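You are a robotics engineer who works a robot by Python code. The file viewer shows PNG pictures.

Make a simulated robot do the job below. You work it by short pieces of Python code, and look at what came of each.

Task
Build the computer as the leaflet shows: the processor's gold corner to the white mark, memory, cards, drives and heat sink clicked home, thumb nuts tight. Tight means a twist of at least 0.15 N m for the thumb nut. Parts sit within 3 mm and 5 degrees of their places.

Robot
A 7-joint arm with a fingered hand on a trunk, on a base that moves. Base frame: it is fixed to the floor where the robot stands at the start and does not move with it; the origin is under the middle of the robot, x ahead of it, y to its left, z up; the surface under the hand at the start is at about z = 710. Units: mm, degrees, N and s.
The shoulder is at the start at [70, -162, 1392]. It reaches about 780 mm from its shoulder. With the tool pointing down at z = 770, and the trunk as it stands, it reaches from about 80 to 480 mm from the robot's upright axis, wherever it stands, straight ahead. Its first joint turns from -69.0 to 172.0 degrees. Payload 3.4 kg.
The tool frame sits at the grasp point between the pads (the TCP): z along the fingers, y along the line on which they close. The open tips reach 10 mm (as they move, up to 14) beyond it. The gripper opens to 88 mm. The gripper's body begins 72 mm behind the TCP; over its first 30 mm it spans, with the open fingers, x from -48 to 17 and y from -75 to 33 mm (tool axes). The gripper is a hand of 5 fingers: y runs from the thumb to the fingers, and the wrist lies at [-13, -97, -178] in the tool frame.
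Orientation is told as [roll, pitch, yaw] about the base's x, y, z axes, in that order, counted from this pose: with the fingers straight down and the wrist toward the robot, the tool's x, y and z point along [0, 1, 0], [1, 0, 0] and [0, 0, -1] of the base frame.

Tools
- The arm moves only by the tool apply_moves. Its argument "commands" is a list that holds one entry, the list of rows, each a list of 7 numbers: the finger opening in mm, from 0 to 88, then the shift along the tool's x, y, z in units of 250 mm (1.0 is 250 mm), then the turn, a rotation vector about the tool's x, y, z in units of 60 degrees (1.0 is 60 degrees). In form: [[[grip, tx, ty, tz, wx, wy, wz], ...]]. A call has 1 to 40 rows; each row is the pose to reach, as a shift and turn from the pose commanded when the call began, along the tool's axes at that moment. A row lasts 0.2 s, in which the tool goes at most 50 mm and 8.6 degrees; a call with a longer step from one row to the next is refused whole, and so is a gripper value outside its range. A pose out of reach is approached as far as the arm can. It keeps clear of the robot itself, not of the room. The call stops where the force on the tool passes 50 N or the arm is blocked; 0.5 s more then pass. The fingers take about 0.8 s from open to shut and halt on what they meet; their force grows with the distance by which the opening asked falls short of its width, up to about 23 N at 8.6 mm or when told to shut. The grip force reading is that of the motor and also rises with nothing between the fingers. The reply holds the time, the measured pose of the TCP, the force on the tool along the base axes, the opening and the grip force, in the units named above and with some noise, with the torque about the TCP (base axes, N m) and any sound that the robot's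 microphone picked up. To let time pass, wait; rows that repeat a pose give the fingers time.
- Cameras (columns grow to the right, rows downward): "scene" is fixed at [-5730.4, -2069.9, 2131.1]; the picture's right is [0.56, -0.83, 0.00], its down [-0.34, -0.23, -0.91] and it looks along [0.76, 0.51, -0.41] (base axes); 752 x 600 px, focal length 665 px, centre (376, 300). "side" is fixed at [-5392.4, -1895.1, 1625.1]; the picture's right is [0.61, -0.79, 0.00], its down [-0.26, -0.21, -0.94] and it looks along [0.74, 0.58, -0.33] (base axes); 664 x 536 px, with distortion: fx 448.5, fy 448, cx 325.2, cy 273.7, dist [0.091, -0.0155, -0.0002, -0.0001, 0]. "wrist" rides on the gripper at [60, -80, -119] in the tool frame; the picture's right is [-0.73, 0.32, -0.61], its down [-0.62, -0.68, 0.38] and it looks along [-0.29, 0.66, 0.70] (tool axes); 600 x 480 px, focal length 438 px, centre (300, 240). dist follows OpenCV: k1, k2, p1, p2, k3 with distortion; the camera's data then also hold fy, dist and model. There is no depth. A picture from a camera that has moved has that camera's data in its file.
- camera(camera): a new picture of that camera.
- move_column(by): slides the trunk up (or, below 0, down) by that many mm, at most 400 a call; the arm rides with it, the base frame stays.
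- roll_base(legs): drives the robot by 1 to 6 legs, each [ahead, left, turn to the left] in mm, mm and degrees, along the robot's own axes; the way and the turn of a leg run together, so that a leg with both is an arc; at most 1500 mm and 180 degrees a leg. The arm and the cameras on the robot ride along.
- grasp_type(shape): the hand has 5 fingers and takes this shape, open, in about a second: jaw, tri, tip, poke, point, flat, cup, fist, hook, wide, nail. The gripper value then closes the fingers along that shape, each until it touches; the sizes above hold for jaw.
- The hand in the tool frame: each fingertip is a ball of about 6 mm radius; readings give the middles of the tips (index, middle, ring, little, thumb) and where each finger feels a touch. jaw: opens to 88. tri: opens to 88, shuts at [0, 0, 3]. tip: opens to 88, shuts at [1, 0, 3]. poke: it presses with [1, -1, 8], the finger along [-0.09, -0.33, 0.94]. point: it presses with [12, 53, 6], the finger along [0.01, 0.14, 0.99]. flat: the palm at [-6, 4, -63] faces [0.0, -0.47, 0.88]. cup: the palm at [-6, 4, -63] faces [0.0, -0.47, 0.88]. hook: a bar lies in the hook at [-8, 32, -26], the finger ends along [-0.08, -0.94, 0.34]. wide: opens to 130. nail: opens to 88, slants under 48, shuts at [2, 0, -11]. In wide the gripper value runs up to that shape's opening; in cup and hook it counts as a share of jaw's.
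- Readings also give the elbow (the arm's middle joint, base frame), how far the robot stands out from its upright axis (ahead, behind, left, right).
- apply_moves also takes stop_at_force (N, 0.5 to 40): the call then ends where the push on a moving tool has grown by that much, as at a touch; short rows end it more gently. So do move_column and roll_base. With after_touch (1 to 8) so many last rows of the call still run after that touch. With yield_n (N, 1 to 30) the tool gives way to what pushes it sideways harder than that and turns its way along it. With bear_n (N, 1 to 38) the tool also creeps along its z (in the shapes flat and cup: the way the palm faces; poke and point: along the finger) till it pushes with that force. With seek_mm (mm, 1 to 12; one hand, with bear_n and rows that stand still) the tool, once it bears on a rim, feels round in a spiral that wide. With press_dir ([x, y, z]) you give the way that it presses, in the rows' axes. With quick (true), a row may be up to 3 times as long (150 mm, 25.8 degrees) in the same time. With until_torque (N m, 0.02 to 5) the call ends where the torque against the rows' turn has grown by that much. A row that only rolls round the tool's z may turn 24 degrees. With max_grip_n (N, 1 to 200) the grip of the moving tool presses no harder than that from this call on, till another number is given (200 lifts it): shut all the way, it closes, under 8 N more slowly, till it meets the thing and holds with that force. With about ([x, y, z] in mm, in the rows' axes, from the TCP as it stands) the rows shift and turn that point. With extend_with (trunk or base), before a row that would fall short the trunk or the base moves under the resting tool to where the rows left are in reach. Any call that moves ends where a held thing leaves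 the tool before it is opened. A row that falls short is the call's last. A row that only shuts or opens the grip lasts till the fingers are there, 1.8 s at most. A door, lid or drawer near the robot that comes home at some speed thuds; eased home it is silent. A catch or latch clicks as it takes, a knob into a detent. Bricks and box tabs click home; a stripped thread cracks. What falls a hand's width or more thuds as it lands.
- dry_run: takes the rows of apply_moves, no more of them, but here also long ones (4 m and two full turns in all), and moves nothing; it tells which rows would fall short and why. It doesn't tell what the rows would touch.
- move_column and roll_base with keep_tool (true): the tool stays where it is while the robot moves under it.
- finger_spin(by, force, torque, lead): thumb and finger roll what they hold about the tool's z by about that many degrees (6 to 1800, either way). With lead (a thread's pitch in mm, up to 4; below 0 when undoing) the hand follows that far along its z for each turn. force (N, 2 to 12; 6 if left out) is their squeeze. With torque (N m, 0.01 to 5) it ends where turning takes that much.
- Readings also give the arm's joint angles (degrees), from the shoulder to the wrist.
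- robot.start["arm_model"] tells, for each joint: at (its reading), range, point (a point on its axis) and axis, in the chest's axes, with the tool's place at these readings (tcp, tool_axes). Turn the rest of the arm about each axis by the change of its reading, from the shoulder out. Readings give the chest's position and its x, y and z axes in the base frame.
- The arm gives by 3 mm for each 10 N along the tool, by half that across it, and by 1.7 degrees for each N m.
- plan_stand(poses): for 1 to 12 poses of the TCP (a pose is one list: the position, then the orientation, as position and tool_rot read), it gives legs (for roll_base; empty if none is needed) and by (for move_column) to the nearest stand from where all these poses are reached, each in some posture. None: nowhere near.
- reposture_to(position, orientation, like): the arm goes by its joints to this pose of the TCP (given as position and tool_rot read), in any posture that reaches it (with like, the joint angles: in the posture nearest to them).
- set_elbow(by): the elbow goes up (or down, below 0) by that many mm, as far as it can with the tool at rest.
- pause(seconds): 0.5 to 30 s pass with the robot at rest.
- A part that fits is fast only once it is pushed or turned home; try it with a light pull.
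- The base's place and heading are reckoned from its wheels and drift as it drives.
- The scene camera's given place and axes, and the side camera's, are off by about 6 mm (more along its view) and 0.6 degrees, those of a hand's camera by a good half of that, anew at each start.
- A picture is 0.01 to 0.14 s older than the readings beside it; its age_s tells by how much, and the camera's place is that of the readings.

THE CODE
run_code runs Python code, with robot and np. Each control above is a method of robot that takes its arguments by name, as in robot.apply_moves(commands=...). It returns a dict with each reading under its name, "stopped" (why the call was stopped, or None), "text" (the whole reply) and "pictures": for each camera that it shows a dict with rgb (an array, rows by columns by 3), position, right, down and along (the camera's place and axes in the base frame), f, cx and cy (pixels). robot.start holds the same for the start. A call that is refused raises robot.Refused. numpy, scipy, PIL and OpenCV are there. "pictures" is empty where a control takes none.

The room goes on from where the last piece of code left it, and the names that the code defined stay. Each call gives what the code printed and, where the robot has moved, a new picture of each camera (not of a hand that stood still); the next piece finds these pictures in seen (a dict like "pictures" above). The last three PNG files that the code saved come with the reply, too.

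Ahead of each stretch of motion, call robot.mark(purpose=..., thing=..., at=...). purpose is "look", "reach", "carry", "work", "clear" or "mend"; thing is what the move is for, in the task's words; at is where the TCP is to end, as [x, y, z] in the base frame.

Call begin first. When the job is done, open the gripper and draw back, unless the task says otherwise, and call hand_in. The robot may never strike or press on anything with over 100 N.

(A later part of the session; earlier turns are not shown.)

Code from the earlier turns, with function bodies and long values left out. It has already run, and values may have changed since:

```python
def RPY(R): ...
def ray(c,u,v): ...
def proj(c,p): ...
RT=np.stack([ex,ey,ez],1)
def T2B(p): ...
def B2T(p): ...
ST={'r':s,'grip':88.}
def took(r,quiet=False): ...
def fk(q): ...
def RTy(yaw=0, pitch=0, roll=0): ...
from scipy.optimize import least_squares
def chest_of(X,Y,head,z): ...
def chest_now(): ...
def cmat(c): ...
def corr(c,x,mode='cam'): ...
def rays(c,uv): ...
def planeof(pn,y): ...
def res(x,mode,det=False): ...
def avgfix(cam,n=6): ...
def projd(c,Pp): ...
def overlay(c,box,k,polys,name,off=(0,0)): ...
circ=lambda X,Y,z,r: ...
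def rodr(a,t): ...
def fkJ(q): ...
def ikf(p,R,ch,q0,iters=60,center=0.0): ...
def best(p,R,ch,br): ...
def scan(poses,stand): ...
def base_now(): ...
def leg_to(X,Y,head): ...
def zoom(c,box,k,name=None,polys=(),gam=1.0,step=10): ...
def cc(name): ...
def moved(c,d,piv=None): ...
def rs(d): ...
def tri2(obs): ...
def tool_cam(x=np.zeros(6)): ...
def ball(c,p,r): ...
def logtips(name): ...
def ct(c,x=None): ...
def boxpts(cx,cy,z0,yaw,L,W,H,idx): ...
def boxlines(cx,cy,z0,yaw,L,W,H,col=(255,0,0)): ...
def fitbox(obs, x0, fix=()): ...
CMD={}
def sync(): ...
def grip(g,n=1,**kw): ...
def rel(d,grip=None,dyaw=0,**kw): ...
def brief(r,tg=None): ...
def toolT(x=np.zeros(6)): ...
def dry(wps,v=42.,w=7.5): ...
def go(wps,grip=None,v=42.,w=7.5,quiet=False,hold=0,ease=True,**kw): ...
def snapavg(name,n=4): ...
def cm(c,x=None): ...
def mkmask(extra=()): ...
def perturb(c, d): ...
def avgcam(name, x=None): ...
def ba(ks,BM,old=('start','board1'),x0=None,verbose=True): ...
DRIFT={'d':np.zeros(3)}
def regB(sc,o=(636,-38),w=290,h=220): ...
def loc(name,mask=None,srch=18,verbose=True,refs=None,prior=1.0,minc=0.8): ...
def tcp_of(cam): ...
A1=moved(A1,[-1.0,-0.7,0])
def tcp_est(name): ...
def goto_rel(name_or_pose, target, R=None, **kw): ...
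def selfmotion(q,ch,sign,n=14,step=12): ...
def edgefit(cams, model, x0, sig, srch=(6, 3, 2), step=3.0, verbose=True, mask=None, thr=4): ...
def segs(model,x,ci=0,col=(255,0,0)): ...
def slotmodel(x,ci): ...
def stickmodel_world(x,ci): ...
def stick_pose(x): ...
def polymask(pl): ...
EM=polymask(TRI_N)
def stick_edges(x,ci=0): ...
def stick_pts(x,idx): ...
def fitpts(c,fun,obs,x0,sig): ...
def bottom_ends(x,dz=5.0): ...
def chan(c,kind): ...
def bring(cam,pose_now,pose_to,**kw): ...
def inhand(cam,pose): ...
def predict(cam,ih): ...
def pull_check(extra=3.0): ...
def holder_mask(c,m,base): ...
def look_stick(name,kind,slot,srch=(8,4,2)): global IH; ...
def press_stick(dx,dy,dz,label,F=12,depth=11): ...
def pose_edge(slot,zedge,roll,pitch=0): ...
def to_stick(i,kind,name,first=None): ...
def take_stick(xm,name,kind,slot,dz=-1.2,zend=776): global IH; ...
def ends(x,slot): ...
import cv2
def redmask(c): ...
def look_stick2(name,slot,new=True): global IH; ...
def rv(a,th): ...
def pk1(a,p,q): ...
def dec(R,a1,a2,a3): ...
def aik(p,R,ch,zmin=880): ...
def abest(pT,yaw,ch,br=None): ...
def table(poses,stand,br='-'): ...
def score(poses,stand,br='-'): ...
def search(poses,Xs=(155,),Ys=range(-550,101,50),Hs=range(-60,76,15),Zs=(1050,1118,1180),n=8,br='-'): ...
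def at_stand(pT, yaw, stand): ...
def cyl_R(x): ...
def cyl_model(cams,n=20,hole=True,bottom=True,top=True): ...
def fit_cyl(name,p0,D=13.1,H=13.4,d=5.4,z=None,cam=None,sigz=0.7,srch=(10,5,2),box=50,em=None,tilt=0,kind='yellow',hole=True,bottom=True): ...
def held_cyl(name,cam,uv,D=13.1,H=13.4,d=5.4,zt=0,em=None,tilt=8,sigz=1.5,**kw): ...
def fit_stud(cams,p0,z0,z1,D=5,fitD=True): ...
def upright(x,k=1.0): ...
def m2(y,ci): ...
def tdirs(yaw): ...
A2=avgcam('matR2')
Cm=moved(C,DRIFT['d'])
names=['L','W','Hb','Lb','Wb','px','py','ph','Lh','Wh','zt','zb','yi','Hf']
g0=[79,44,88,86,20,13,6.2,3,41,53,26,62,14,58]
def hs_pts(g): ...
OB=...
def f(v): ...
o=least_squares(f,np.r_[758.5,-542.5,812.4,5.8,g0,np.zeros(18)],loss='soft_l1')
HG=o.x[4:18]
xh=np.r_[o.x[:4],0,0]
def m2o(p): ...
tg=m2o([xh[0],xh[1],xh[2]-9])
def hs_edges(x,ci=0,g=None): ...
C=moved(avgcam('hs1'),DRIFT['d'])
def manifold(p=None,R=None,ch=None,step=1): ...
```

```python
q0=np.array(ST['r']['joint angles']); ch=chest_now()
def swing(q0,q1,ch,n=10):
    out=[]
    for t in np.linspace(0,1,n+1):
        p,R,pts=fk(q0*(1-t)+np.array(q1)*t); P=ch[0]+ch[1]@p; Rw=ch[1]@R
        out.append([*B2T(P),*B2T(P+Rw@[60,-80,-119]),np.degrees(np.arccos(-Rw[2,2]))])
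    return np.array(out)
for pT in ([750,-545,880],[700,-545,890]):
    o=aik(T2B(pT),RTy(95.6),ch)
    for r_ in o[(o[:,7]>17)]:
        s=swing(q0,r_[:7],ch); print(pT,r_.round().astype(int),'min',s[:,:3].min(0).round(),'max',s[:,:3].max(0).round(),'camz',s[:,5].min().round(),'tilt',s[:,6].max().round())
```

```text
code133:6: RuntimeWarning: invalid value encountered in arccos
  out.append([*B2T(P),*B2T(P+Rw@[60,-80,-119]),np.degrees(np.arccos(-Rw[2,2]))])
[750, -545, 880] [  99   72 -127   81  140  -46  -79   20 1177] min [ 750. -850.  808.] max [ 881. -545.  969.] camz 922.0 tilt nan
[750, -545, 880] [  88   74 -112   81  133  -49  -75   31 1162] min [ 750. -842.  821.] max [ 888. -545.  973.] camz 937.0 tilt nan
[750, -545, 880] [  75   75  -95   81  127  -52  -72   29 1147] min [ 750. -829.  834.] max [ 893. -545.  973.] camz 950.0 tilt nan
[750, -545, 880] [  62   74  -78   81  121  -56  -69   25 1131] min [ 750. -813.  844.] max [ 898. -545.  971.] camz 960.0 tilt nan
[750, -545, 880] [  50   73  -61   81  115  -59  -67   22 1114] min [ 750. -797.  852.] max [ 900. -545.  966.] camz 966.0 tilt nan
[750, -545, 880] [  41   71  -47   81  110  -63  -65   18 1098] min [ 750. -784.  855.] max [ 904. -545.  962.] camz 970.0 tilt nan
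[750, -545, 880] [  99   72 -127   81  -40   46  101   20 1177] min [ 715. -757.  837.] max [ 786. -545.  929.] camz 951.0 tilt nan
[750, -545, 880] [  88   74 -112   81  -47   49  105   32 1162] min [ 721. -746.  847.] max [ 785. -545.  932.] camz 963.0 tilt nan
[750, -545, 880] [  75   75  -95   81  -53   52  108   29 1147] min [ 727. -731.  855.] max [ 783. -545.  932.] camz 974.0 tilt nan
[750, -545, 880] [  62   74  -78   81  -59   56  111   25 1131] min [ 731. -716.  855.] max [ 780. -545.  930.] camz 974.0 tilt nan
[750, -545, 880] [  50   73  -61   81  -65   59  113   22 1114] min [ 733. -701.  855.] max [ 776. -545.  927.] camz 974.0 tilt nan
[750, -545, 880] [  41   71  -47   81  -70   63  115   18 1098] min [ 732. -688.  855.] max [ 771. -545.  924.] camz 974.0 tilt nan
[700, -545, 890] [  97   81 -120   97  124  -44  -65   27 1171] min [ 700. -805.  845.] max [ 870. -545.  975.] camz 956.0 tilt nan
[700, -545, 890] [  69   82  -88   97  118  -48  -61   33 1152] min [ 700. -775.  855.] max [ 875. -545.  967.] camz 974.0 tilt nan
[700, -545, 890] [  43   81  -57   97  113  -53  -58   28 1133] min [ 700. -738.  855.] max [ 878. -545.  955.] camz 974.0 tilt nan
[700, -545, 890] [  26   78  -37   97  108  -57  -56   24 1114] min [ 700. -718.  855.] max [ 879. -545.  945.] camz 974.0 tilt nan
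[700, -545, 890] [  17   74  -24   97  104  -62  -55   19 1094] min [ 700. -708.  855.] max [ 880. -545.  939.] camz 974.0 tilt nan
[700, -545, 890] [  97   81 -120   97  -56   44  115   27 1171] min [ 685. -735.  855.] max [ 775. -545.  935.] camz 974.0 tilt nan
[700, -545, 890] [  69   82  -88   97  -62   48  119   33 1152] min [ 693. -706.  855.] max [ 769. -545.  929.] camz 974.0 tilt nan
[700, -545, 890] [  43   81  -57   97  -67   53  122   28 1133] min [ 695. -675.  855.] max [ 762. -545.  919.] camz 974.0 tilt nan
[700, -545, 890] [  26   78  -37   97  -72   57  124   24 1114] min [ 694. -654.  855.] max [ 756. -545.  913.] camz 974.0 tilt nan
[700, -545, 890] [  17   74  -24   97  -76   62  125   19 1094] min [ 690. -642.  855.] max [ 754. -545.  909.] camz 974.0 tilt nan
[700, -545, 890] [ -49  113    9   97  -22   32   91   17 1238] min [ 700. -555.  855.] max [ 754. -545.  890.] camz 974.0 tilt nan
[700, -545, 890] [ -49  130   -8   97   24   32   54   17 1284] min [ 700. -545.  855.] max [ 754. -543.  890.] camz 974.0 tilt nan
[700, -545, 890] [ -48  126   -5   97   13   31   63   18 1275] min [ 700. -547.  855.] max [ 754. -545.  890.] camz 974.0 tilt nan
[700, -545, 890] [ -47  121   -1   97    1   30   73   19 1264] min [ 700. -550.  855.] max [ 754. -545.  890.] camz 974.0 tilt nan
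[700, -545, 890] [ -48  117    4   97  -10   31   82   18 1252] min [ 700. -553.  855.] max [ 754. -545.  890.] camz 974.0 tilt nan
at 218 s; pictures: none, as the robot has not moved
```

```python
G6n={'nn':([463,-245,748],[-60]),'nn2':([463,-245,748],[-105]),'nnup':([463,-245,800],[-80])}
for br in '-+':
    o=search(G6n,Xs=(-30,60,150),Ys=range(-300,151,75),Hs=range(-90,91,20),Zs=(1180,1280),n=8,br=br)
    for s in o[:3]: print(s,[abest(p,y[0],chest_of(*s[1:]),br).round().astype(int).tolist() for p,y in G6n.values()])
print('dry, trunk 80 lower')
up=np.array([0,0,80]);
dry([(T2B(tg+up),RTy(95.56)),(T2B(tg+up+[0,0,55]),None),(T2B([690,-520,948]),RTy(94)),(T2B([560,-330,948]),RTy(90.3)),(T2B([540,-248,946]),RTy(90.3)),(T2B([540,-248,898]),RTy(90.3))]);
```

```text
[(37, 60, 0, 90, 1280), (34, -30, 150, 30, 1280), (34, -30, 150, 30, 1180), (33, 60, 150, 70, 1280), (33, 60, 75, 90, 1280), (32, 150, 150, 70, 1280), (32, 60, 75, 90, 1180), (32, 60, 0, 90, 1180)]
(37, 60, 0, 90, 1280) [[-22, 60, -107, 84, -2, -40, -104, 40, 1120], [-23, 65, -103, 75, 39, -1, -112, 43, 1140], [-21, 71, -110, 94, -5, -29, -87, 37, 1166]]
(34, -30, 150, 30, 1280) [[4, 70, -63, 68, 27, -42, 133, 39, 1153], [41, 19, 108, 48, -92, -45, 75, 36, 1060], [47, 11, 111, 77, -58, -37, 12, 34, 1071]]
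(34, -30, 150, 30, 1180) [[35, 89, -95, 91, 33, -47, 138, 34, 1153], [56, 14, 109, 76, -88, -46, 49, 35, 1010], [64, 12, 111, 95, -59, -42, -6, 35, 1040]]
[(29, -30, -300, 90, 1280), (28, -30, -225, 90, 1180), (28, -30, -300, 90, 1180), (24, -30, -150, 70, 1280), (23, -30, 150, 10, 1280), (23, -30, -150, 70, 1180), (23, -30, -225, 90, 1280), (23, -30, -225, 70, 1280)]
(29, -30, -300, 90, 1280) [[21, 76, -104, 88, -122, 49, 8, 32, 1185], [21, 75, -102, 70, -70, 48, -3, 33, 1179], [21, 86, -97, 93, -103, 52, 6, 29, 1233]]
(28, -30, -225, 90, 1180) [[-7, 96, -86, 111, -136, 44, 21, 28, 1185], [-6, 96, -83, 95, -73, 38, -2, 43, 1186], [-34, 109, -66, 113, -107, 28, 17, 31, 1236]]
(28, -30, -300, 90, 1180) [[-36, 97, -45, 110, -122, 51, 11, 30, 1183], [-5, 94, -69, 93, -76, 53, 4, 28, 1176], [-27, 108, -55, 111, -95, 44, 7, 33, 1239]]
dry, trunk 80 lower
would fall short: row 12, 13, 14 (row 12: joint 1, 2 at its end (1 is at the shoulder); short by 19.0 mm and 0.0 degrees; another posture of the arm reaches the last pose; with extend_with the robot looks for a place from which the rows are in reach)
at 218 s; pictures: scene, wrist, side
```

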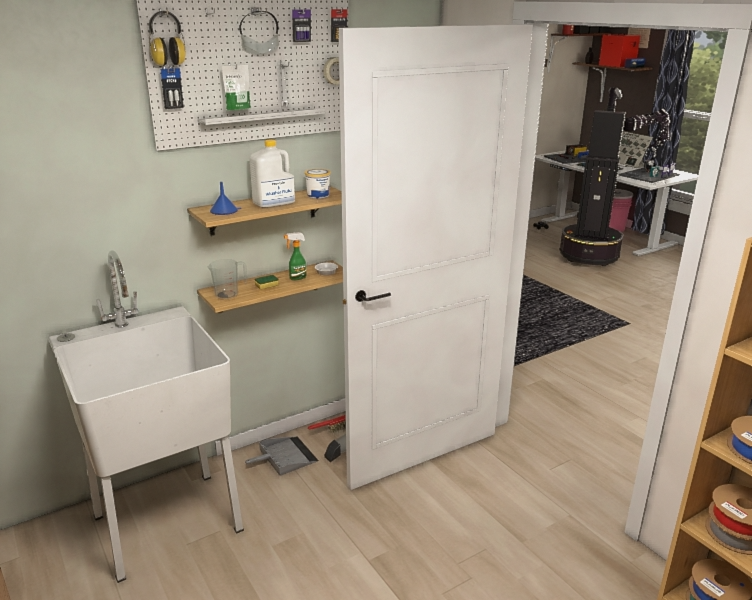

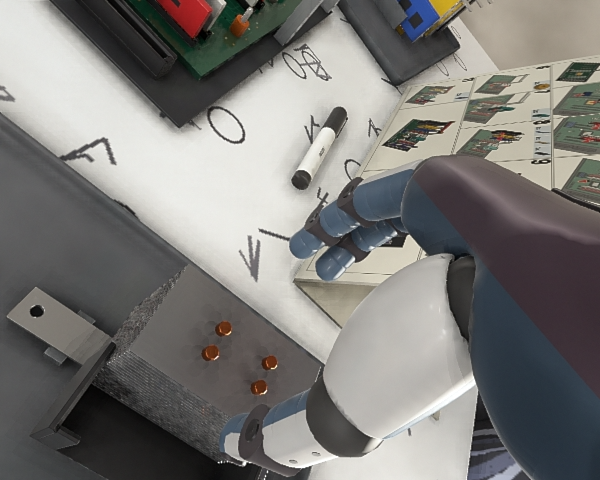

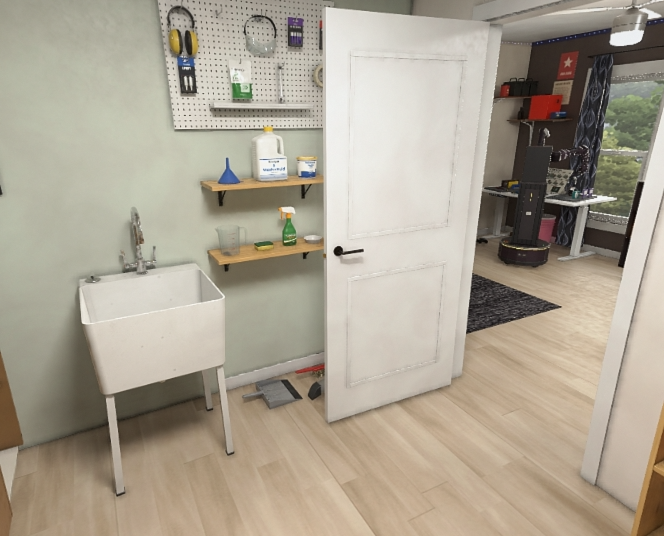

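```python
pT=[756,-545,872]; o=aik(T2B(pT),RTy(95.6),ch); q1=o[np.abs(o[:,:7]-[58,74,-72,80,-61,57,111]).sum(1).argmin()]; print(q1.round())
for t in np.linspace(0,1,9):
    p,R,pts=fk(q0*(1-t)+q1[:7]*t); W=lambda a:B2T(ch[0]+ch[1]@a).round().astype(int).tolist()
    print(W(p),'wrist',W(pts[5]),'elbow',W(pts[3]),'tilt',np.degrees(np.arccos(np.clip(-(ch[1]@R)[2,2],-1,1))).round())
def repost(pT,R,like):
    r=robot.reposture_to(position=T2B(pT).tolist(),orientation=[float(v) for v in RPY(R)],like=[float(v) for v in like]); took(r,True); brief(r); sync(); return r
robot.mark(purpose='reach',thing='heat sink',at=T2B(tg).tolist())
r=repost(pT,RTy(95.6),q1[:7])
dry([(T2B(tg),RTy(95.56)),(T2B(tg+[0,0,55]),None),(T2B([690,-520,868]),RTy(94)),(T2B([560,-330,868]),RTy(90.3)),(T2B([540,-248,866]),RTy(90.3)),(T2B([540,-248,818]),RTy(90.3))]);
```

```text
[  61.   73.  -77.   78.  -59.   56.  109.   25. 1126.]
[754, -545, 855] wrist [776, -640, 1033] elbow [611, -692, 1230] tilt 0.0
[779, -616, 903] wrist [780, -706, 1085] elbow [586, -742, 1258] tilt 4.0
[780, -676, 927] wrist [768, -765, 1108] elbow [557, -787, 1264] tilt 5.0
[766, -713, 925] wrist [751, -806, 1104] elbow [532, -824, 1248] tilt 4.0
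[750, -721, 905] wrist [739, -821, 1081] elbow [517, -846, 1218] tilt 1.0
[738, -701, 880] wrist [738, -808, 1052] elbow [514, -852, 1182] tilt 4.0
[735, -658, 861] wrist [747, -769, 1031] elbow [524, -842, 1149] tilt 6.0
[741, -603, 857] wrist [762, -710, 1028] elbow [545, -817, 1128] tilt 5.0
[756, -545, 872] wrist [778, -640, 1050] elbow [571, -782, 1126] tilt 0.0
t=221.6 T=[755.7, -543.1, 872.6] rot=[0.0, 0.1, 95.6] F=[0.2, 0.2, 0.8] M=[-0.01, -0.02, -0.02] w=64.0 ff=0.1 q=[61, 73, -76, 79, -60, 56, 111]
would fall short: row 12, 13 (row 12: joint 6, 7 at its end (1 is at the shoulder); short by 10.0 mm and 0.0 degrees; another posture of the arm reaches the last pose; with extend_with the robot looks for a place from which the rows are in reach)
at 222 s; pictures: scene, wrist, side
```

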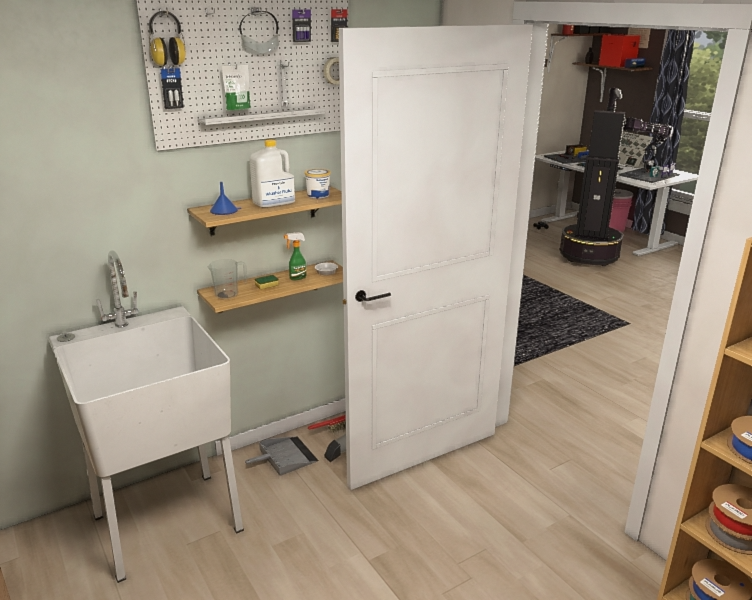

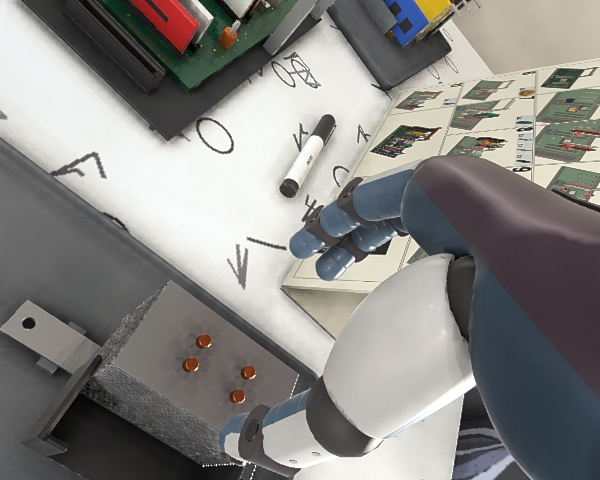

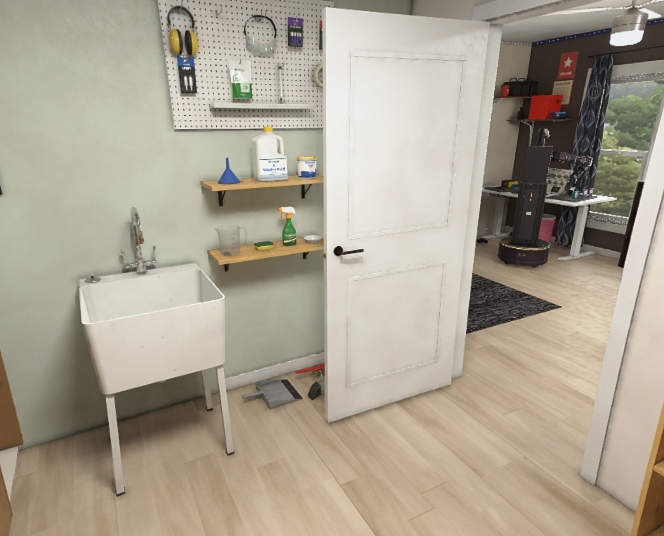

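```python
def fam(pT,yaw,ch,test):
    o=aik(T2B(pT),RTy(yaw) if np.isscalar(yaw) else yaw,ch); o=o[[bool(test(q)) for q in o]] if len(o) else o
    return o[o[:,7].argmax()].round().astype(int).tolist() if len(o) else None
plus=lambda q:q[5]>0 and q[1]<88 and q[2]<0 and q[6]>0 and q[4]<0
for st in ((-50,-230,36),(20,-230,36),(80,-200,36),(80,-130,45),(150,-130,45),(150,-130,60),(100,-200,60)):
    print(st,[fam([540,-248,z],90,chest_of(*st,1178),plus) for z in(866,818)])
snapavg('hs2'); C=moved(avgcam('hs2'),DRIFT['d']); C['emask']=EM
xh2=edgefit([C],hs_edges,xh,[2,2,0.3,0.5,0.05,0.05],srch=(4,3,2))
tg=m2o([xh2[0],xh2[1],xh2[2]-9])
goto_rel('hs2',tg,RTy(90+xh2[3]),v=22,stop_at_force=4,hold=1)
snapavg('hs3'); C=moved(avgcam('hs3'),DRIFT['d']); print(B2T(tcp_of(C)[0]))
zoom(C,(0,160,400,480),3,'a.png',gam=0.6,polys=segs(hs_edges,xh2,col=(0,255,255)))
```

```text
(-50, -230, 36) [[81, 74, -106, 81, -50, 44, 111, 37, 1153], [74, 69, -106, 75, -43, 40, 102, 41, 1134]]
(20, -230, 36) [[71, 83, -96, 102, -66, 38, 127, 42, 1154], [65, 79, -98, 97, -61, 32, 119, 47, 1138]]
(80, -200, 36) [None, [4, 87, -41, 111, -73, 28, 126, 33, 1145]]
(80, -130, 45) [None, None]
(150, -130, 45) [None, None]
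(150, -130, 60) [None, None]
(100, -200, 60) [None, None]
edgefit [ 757.47 -543.02  817.18    5.13    0.8    -0.95] n 203 med 0.23
t=224.6 T=[756.6, -548.1, 809.7] rot=[0.0, -0.1, 95.0] F=[-0.1, -0.1, 0.8] M=[-0.02, 0.04, 0.01] w=64.0 ff=0.0 q=[53, 68, -77, 70, -56, 51, 102] err=[-1.2, -1.9, 1.6]
[ 756.7466089  -542.87559748  809.40431902]
at 225 s; pictures: scene, wrist, side, a.png
```

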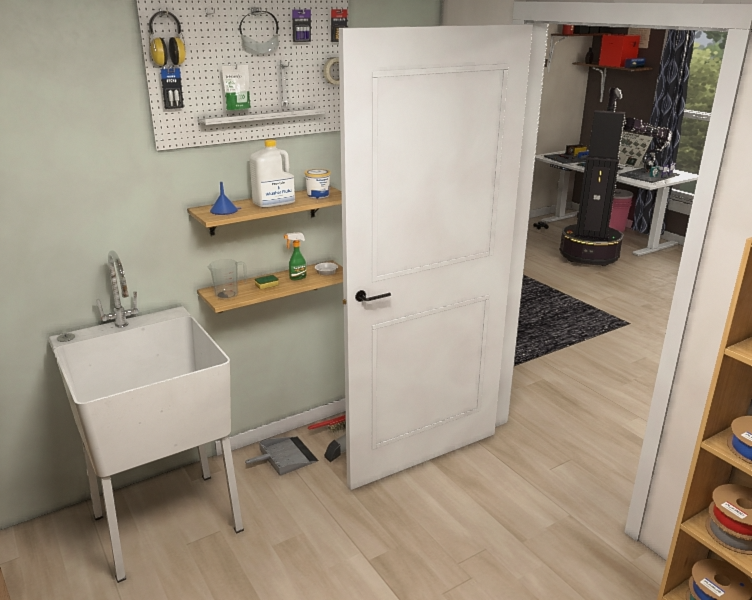

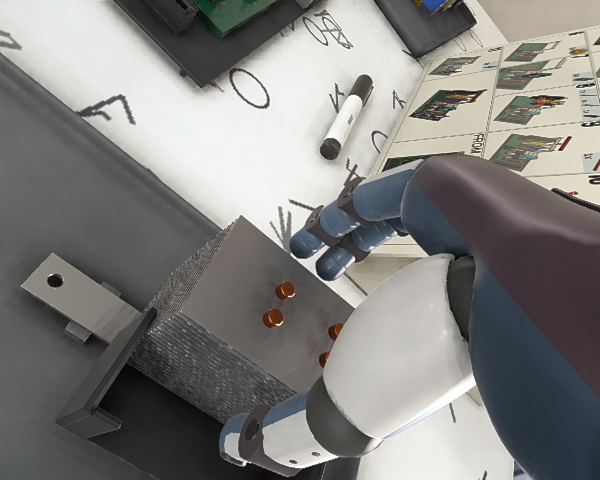

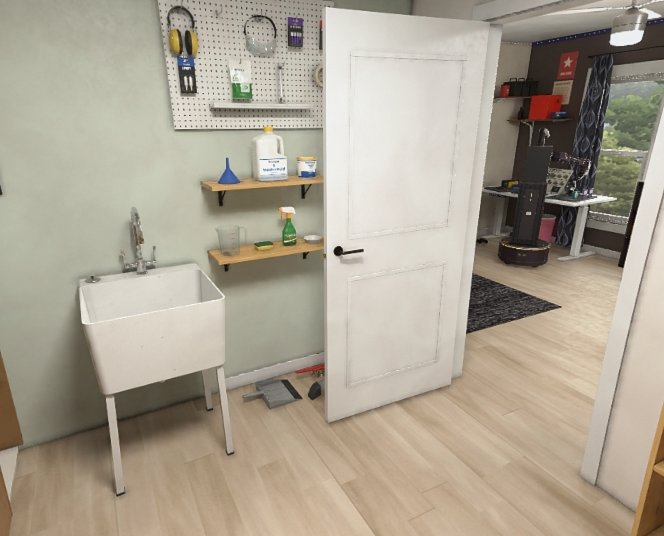

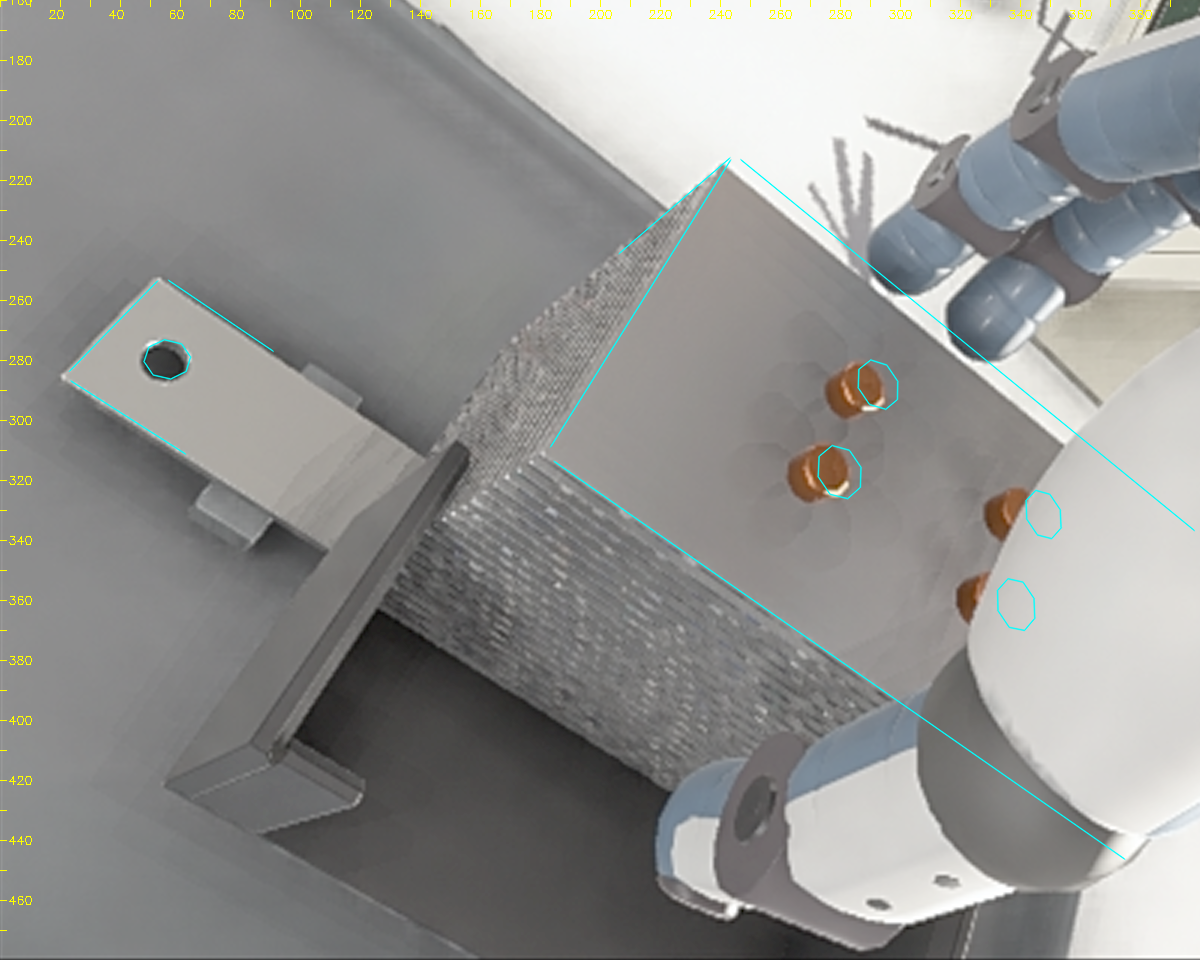

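```python
def edgefit2(cams,model,x0,sig,srch=(5,3,2),step=3.0,camsig=None,verbose=True,thr=4,xs=None):
    # quadratic priors; optional small per-camera pose corrections
    x0=np.array(x0,float);sig=np.array(sig,float);nx=len(x0);nc=len(cams)
    X0=np.r_[x0,np.zeros(6*nc)];SG=np.r_[sig,np.tile(np.zeros(6) if camsig is None else camsig,nc)];fr=np.where(SG>0)[0];X=X0.copy()
    if xs is not None: X[:nx]=xs
    imgs=[cv2.GaussianBlur((255*(c['rgb']/255.)**0.6).astype(np.float32),(0,0),0.7) for c in cams]
    cam=lambda X,ci: cams[ci] if camsig is None else perturb(cams[ci],X[nx+6*ci:nx+6*ci+6])
    for rg in srch:
        obs=[]
        for ci,im in enumerate(imgs):
            c=cam(X,ci);mk=cams[ci].get('emask');ob=[]
            for si,(Pa,Pb) in enumerate(model(X[:nx],ci)):
                if min((Pa-c['position'])@c['along'],(Pb-c['position'])@c['along'])<10: continue
                a,b=proj(c,Pa),proj(c,Pb);n=max(2,int(np.linalg.norm(b-a)/step));ts=(np.arange(n)+0.5)/n
                uv=proj(c,Pa+(Pb-Pa)*ts[:,None]);dr=(b-a)/np.linalg.norm(b-a);nr=np.array([-dr[1],dr[0]])
                ok=(uv[:,0]>rg+2)&(uv[:,0]<597-rg)&(uv[:,1]>rg+2)&(uv[:,1]<477-rg)
                if mk is not None: ok&=mk[np.clip(uv[:,1].astype(int),0,479),np.clip(uv[:,0].astype(int),0,599)]>0
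                if ok.sum()<1: continue
                uv=uv[ok];ts=ts[ok];off=np.arange(-rg-1,rg+1.01,0.25);pr=0
                for al in(-1,0,1):
                    G=(uv[:,None]+off[None,:,None]*nr+al*dr).astype(np.float32);pr=pr+cv2.remap(im,G[...,0],G[...,1],cv2.INTER_CUBIC)/3
                g=np.linalg.norm(pr[:,4:]-pr[:,:-4],axis=2);of=off[2:-2];j=(g*np.exp(-0.5*(of/(rg*1.2))**2)).argmax(1)
                for k in range(len(uv)):
                    jj=j[k]
                    while 0<jj<len(of)-1 and max(g[k,jj-1],g[k,jj+1])>g[k,jj]: jj+=1 if g[k,jj+1]>g[k,jj-1] else -1
                    if 0<jj<len(of)-1 and g[k,jj]>thr: ob.append((si,ts[k],*(uv[k]+of[jj]*nr),*nr))
            obs.append(np.array(ob).reshape(-1,6))
        def res(X):
            out=[]
            for ci,ob in enumerate(obs):
                if not len(ob): continue
                S_=np.array(model(X[:nx],ci));si=ob[:,0].astype(int);Pp=S_[si,0]+(S_[si,1]-S_[si,0])*ob[:,1:2];out.append(((proj(cam(X,ci),Pp)-ob[:,2:4])*ob[:,4:6]).sum(1))
            return np.concatenate(out)
        def f(y):
            XX=X.copy();XX[fr]=y;e=res(XX)/0.6;return np.r_[np.sign(e)*np.sqrt(np.log1p(e*e))*0.5,(y-X0[fr])/SG[fr]]
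        o=least_squares(f,X[fr],max_nfev=25);X[fr]=o.x
    e=res(X)
    if verbose: print('edgefit2',X[:nx].round(2).tolist(),'n',len(e),'med',np.median(np.abs(e)).round(2),'in',(np.abs(e)<1).mean().round(2))
    if camsig is not None:
        edgefit2.cams=[cam(X,ci) for ci in range(nc)]
        if verbose: print(X[nx:].reshape(-1,6).round(2))
    return X[:nx]
CS=[0.8,0.8,0.6,.1,.1,.12]
FOPEN=polymask([(212,400),(300,370),(320,260),(283,265),(283,220),(410,140),(600,140),(600,480),(212,480)])
cams=[A2]+[moved(avgcam(n),DRIFT['d']) for n in('hs0','hs1','hs2','hs3')]
for c in cams: c['emask']=FOPEN
cams[0]['emask']=polymask([(300,215),(410,140),(600,140),(600,480),(200,480),(300,300)])
def hm(v,ci):
    g=HG.copy(); g[:8]=v[4:12]; return hs_edges([*v[:4],0,0],ci,g)
v=edgefit2(cams,hm,np.r_[xh[:4],HG[:8]],[2,2,2,1,1,1,2,1,1,.5,.5,1],srch=(4,3,2),camsig=CS)
HG[:8]=v[4:12]; xh=np.r_[v[:4],0,0]; C=edgefit2.cams[-1]; print(B2T(tcp_of(C)[0]))
zoom(C,(0,160,400,480),3,'a.png',gam=0.6,polys=segs(hs_edges,xh,col=(0,255,255)))
```

```text
edgefit2 [758.6, -539.83, 810.09, 5.44, 81.05, 44.48, 88.34, 85.29, 20.18, 13.1, 6.06, 3.56] n 982 med 0.26 in 0.86
[[-0.33  0.24  0.1   0.01  0.05  0.04]
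 [-0.2  -0.02  0.7   0.    0.05  0.04]
 [ 0.4   0.06  0.15  0.    0.02  0.  ]
 [-0.06 -0.08 -0.72 -0.01  0.03 -0.05]
 [ 0.28 -0.34 -0.18  0.01 -0.01 -0.02]]
[ 757.08206751 -543.20996572  809.25538463]
at 225 s; pictures: a.png
```

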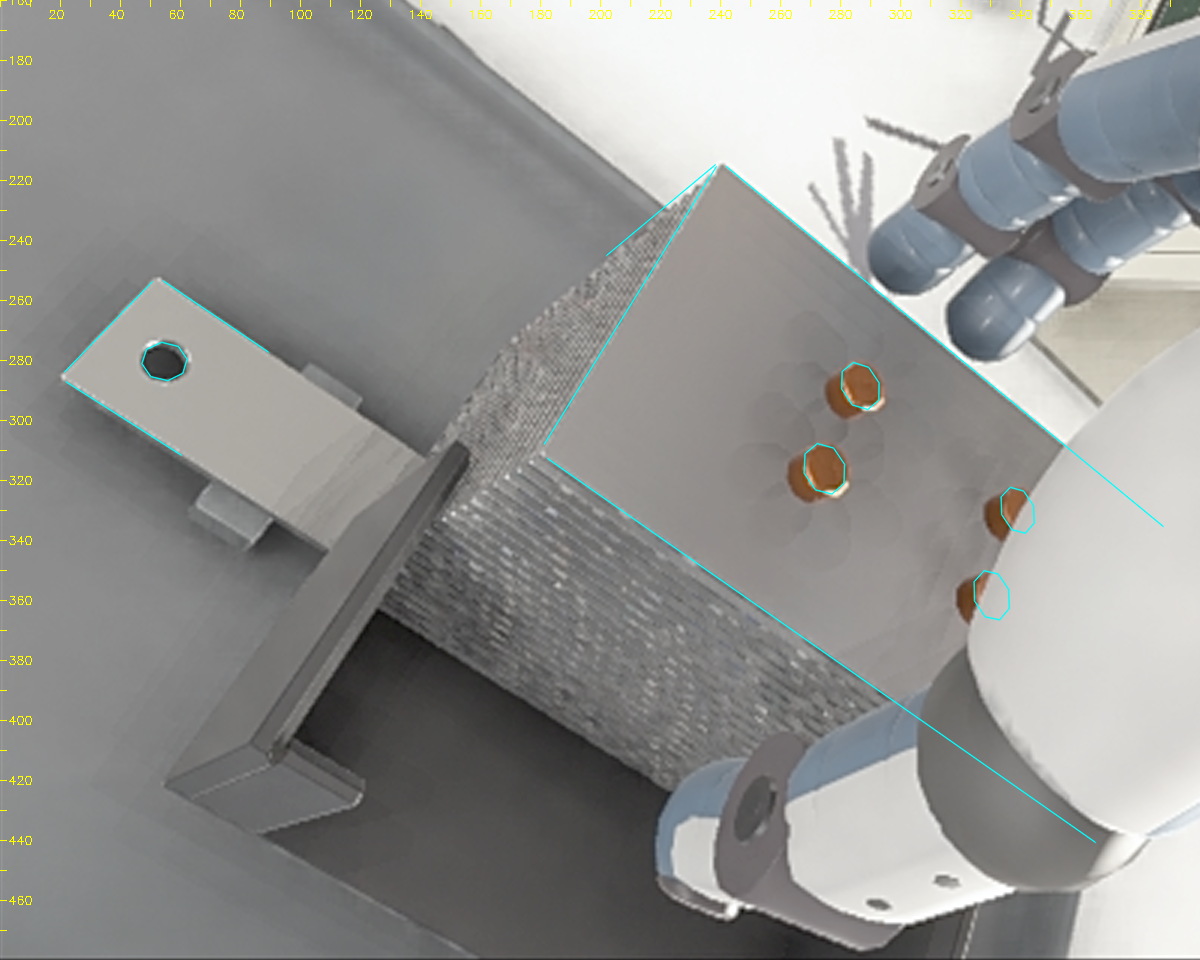

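```python
HG[0]=80.0; HG[1]=44.2
xd,yd=tdirs(95.44); t2=xh[:2]-1.0*yd-0.3*xd
goto_rel(tcp_of(C),[*t2,xh[2]-9],RTy(95.44),grip=54,v=6,stop_at_force=4,hold=1)
r=grip(0,n=2,max_grip_n=15)
snapavg('hs4')
if r['finger_force']>10 and r['width']>35:
    robot.mark(purpose='carry',thing='heat sink',at=T2B([539,-244,820]).tolist())
    rel([0,0,14],v=7,hold=3)
    snapavg('hs5'); C=moved(avgcam('hs5'),DRIFT['d']); xq=xh+[0,0,12,0,0,0]
    zoom(C,(0,160,400,480),3,'a.png',gam=0.6,polys=segs(hs_edges,xq,col=(0,255,255)))
```

```text
t=225.7 T=[757.2, -544.1, 800.6] rot=[0.1, -0.2, 95.4] F=[0.2, -0.0, -0.2] M=[0.01, 0.04, -0.03] w=55.8 ff=0.1 q=[53, 66, -76, 68, -55, 51, 100] err=[-2.5, -0.3, 0.7]
t=227.0 T=[757.2, -544.1, 800.4] rot=[0.1, -0.2, 95.4] F=[-0.7, -0.6, 0.2] M=[0.0, 0.02, -0.02] w=37.1 ff=14.3 q=[53, 66, -76, 68, -55, 51, 100]
   | mean force: [0.21, 0.33, 0.2]
   | touch: [[7.4, 21.2, 3.0], [-7.0, 20.6, 3.1], -, -, [-1.3, -23.2, 2.1]]
t=228.4 T=[760.4, -545.4, 812.4] rot=[0.1, -0.2, 95.4] F=[0.0, 0.4, -3.5] M=[-0.02, 0.01, 0.02] w=35.5 ff=15.1 q=[54, 68, -76, 70, -56, 52, 102] err=[0.7, -1.5, -1.5]
   | mean force: [0.08, -0.18, -3.86]
   | touch: [[7.2, 20.5, 4.1], [-6.9, 21.4, 3.4], -, -, [0.0, -22.6, 3.8]]
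at 228 s; pictures: scene, wrist, side, a.png
```

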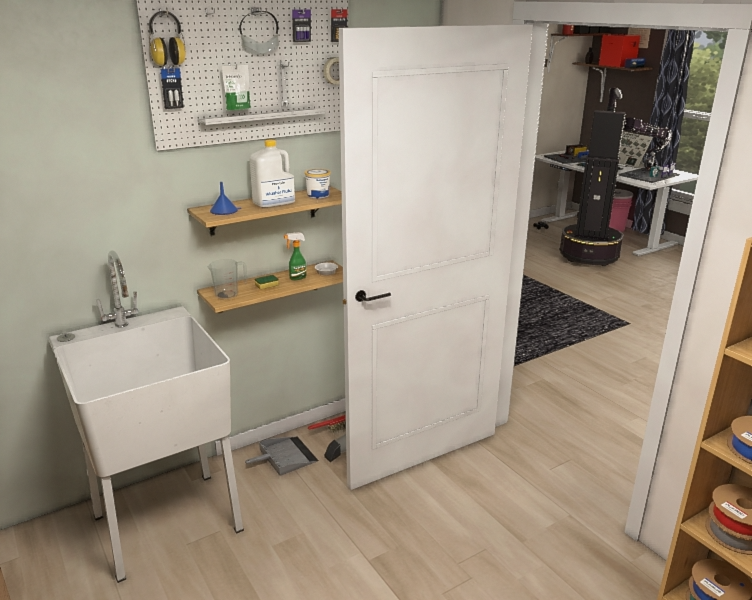

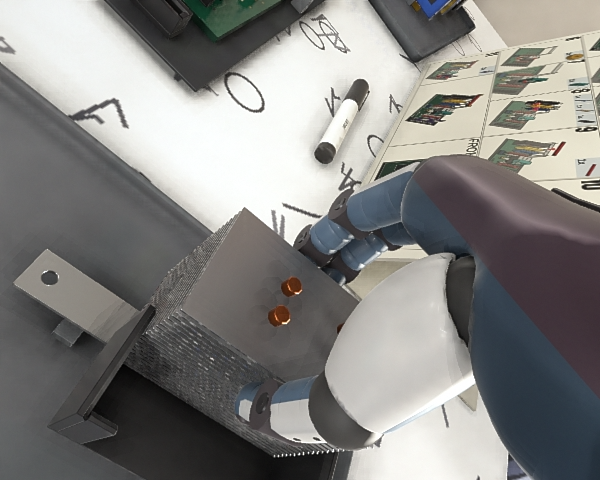

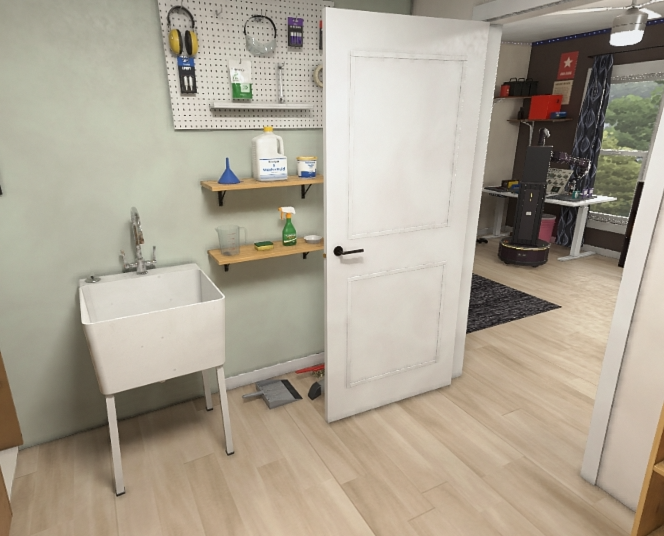

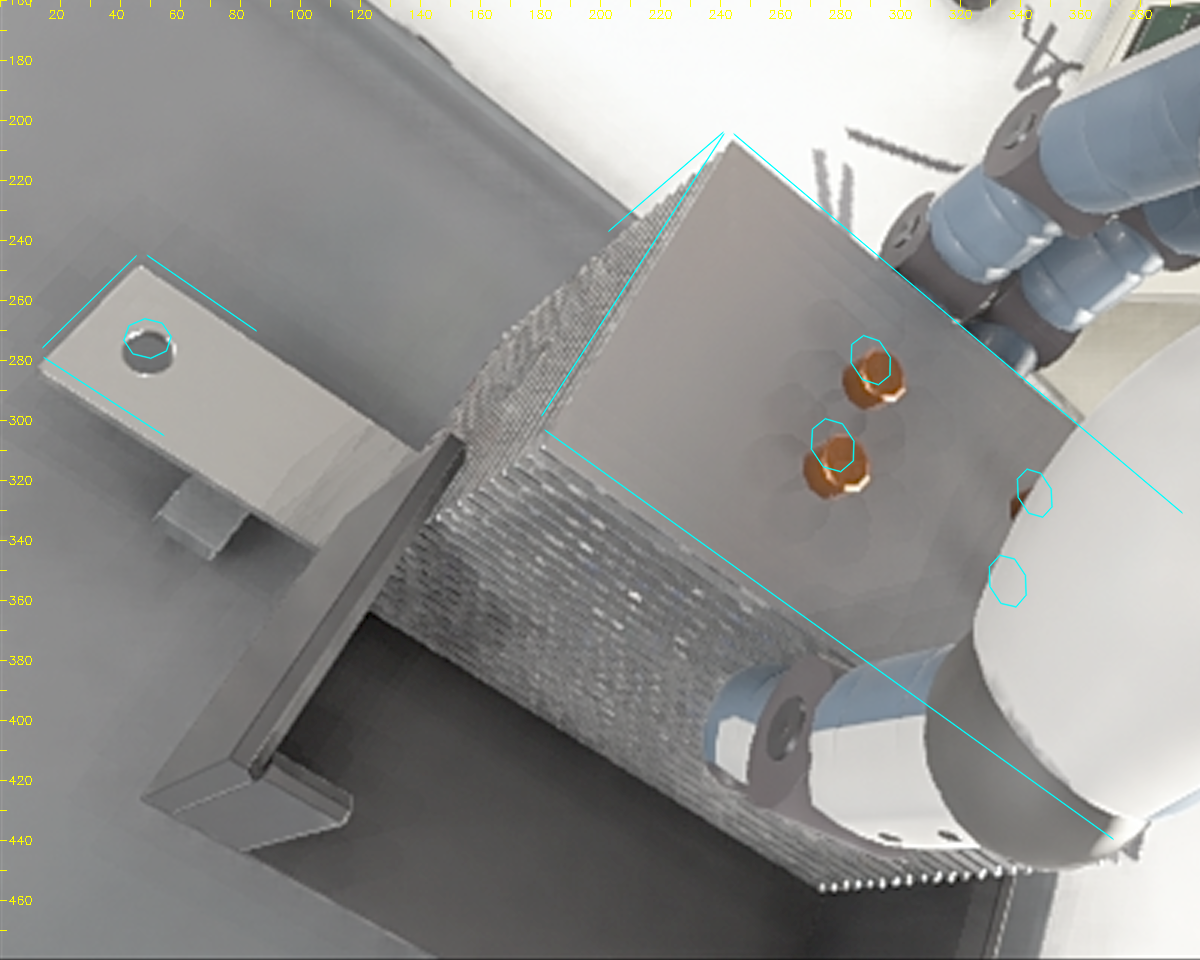

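```python
def snap_edges(cam,pose,E,rg=4,mask=None):
    # shift model edges (body coords) so that they project onto the image edges of a reference view
    o,R=pose; im=cv2.GaussianBlur((255*(cam['rgb']/255.)**0.6).astype(np.float32),(0,0),0.7); out=[]
    for e in E:
        A,B=[T2B(o+R@np.array(p,float)) for p in e[:2]]; rr=e[2] if len(e)>2 else rg
        a,b=proj(cam,A),proj(cam,B);n=max(3,int(np.linalg.norm(b-a)/2));ts=(np.arange(n)+0.5)/n;uv=proj(cam,A+(B-A)*ts[:,None]);dr=(b-a)/np.linalg.norm(b-a);nr=np.array([-dr[1],dr[0]])
        off=np.arange(-rr-1,rr+1.01,0.25);pr=0
        for al in(-1,0,1):
            G=(uv[:,None]+off[None,:,None]*nr+al*dr).astype(np.float32);pr=pr+cv2.remap(im,G[...,0],G[...,1],cv2.INTER_CUBIC)/3
        sg=pr[:,4:]-pr[:,:-4];of=off[2:-2];best_=(-1,0,0)
        sl=np.arange(-3,3.01,0.25) if n>8 else [0]
        for d0 in np.arange(-rr,rr+.01,0.25):
            for s in sl:
                j=np.clip(np.round((d0+s*(ts-0.5)-of[0])/0.25).astype(int),0,len(of)-1);v=np.linalg.norm(sg[np.arange(n),j].mean(0))*np.exp(-0.5*(d0/(2*rr))**2)
                if v>best_[0]: best_=(v,d0,s)
        new=[]
        for P,q,t in((A,a,-.5),(B,b,.5)):
            d=ray(cam,*(q+nr*(best_[1]+best_[2]*t)));dep=(P-cam['position'])@cam['along'];new.append(R.T@(B2T(cam['position']+d*dep/(d@cam['along']))-o))
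        out.append(tuple(new))
    return out
def body_model(E):
    Ea=np.array(E)
    def m(x,ci=0):
        o,R=stick_pose(x); return (o+Ea@R.T)@RT.T
    return m
L_,W_,Hb,Lb,Wb,px,py,ph,Lh,Wh,zt,zb,yi,Hf=HG; a=L_/2;b=W_/2;w=Wb/2;A8=np.arange(9)*np.pi/4
E=[((-a+1,b,0),(15,b,0)),((-a,b-1,0),(-a,-b+1,0),2),((-a+1,-b,0),(-8,-b,0),2),((-Lb+1,w,-Hb),(-66,w,-Hb)),((-Lb+1,-w,-Hb),(-66,-w,-Hb)),((-Lb,w-1,-Hb),(-Lb,-w+1,-Hb)),
   ((-Lh,-27,-zb),(-Lh,-Wh+1,-zb)),((-Lh+2,-Wh,-zb),(-15,-Wh,-zb)),((-35,-b,-Hf),(0,-b,-Hf)),((-Lh+2,-36,-zt),(-Lh+2,-46,-zt))]
E+=[((-76.37+3.1*np.cos(A8[i]),3.1*np.sin(A8[i]),-Hb),(-76.37+3.1*np.cos(A8[i+1]),3.1*np.sin(A8[i+1]),-Hb),0.75) for i in range(8)]
for sy in(-1,1): E+=[((-px+2.9*np.cos(A8[i]),sy*py+2.9*np.sin(A8[i]),ph),(-px+2.9*np.cos(A8[i+1]),sy*py+2.9*np.sin(A8[i+1]),ph),1.5) for i in (7,0,1)]
C3=edgefit2.cams[-1]; HSE=snap_edges(C3,stick_pose(xh),E); hsm=body_model(HSE)
zoom(C3,(0,160,400,480),3,'b.png',gam=0.6,polys=segs(hsm,xh,col=(0,255,255)))
FHS=polymask([(228,400),(250,375),(315,368),(325,330),(345,300),(290,255),(290,215),(410,140),(600,140),(600,480),(228,480)])
for n,x0 in(('hs4',xh),('hs5',xh+[2,-1.5,11.5,0,0,0])):
    C=moved(avgcam(n),DRIFT['d']); C['emask']=FHS
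    x=edgefit2([C],hsm,x0,[3,3,1.5,2,2,2],srch=(7,4,2)); IH=inhand(C,stick_pose(x)); print(IH[0].round(2))
zoom(C,(0,160,400,480),3,'a.png',gam=0.6,polys=segs(hsm,x,col=(0,255,255)))
```

```text
edgefit2 [757.61, -539.93, 811.76, 5.3, 0.11, -0.32] n 246 med 0.23 in 0.85
[  0.87  -0.13 -10.54]
edgefit2 [759.97, -541.32, 823.39, 6.06, 0.16, -0.13] n 241 med 0.22 in 0.93
[ 0.48 -0.4  -9.54]
at 228 s; pictures: b.png, a.png
```

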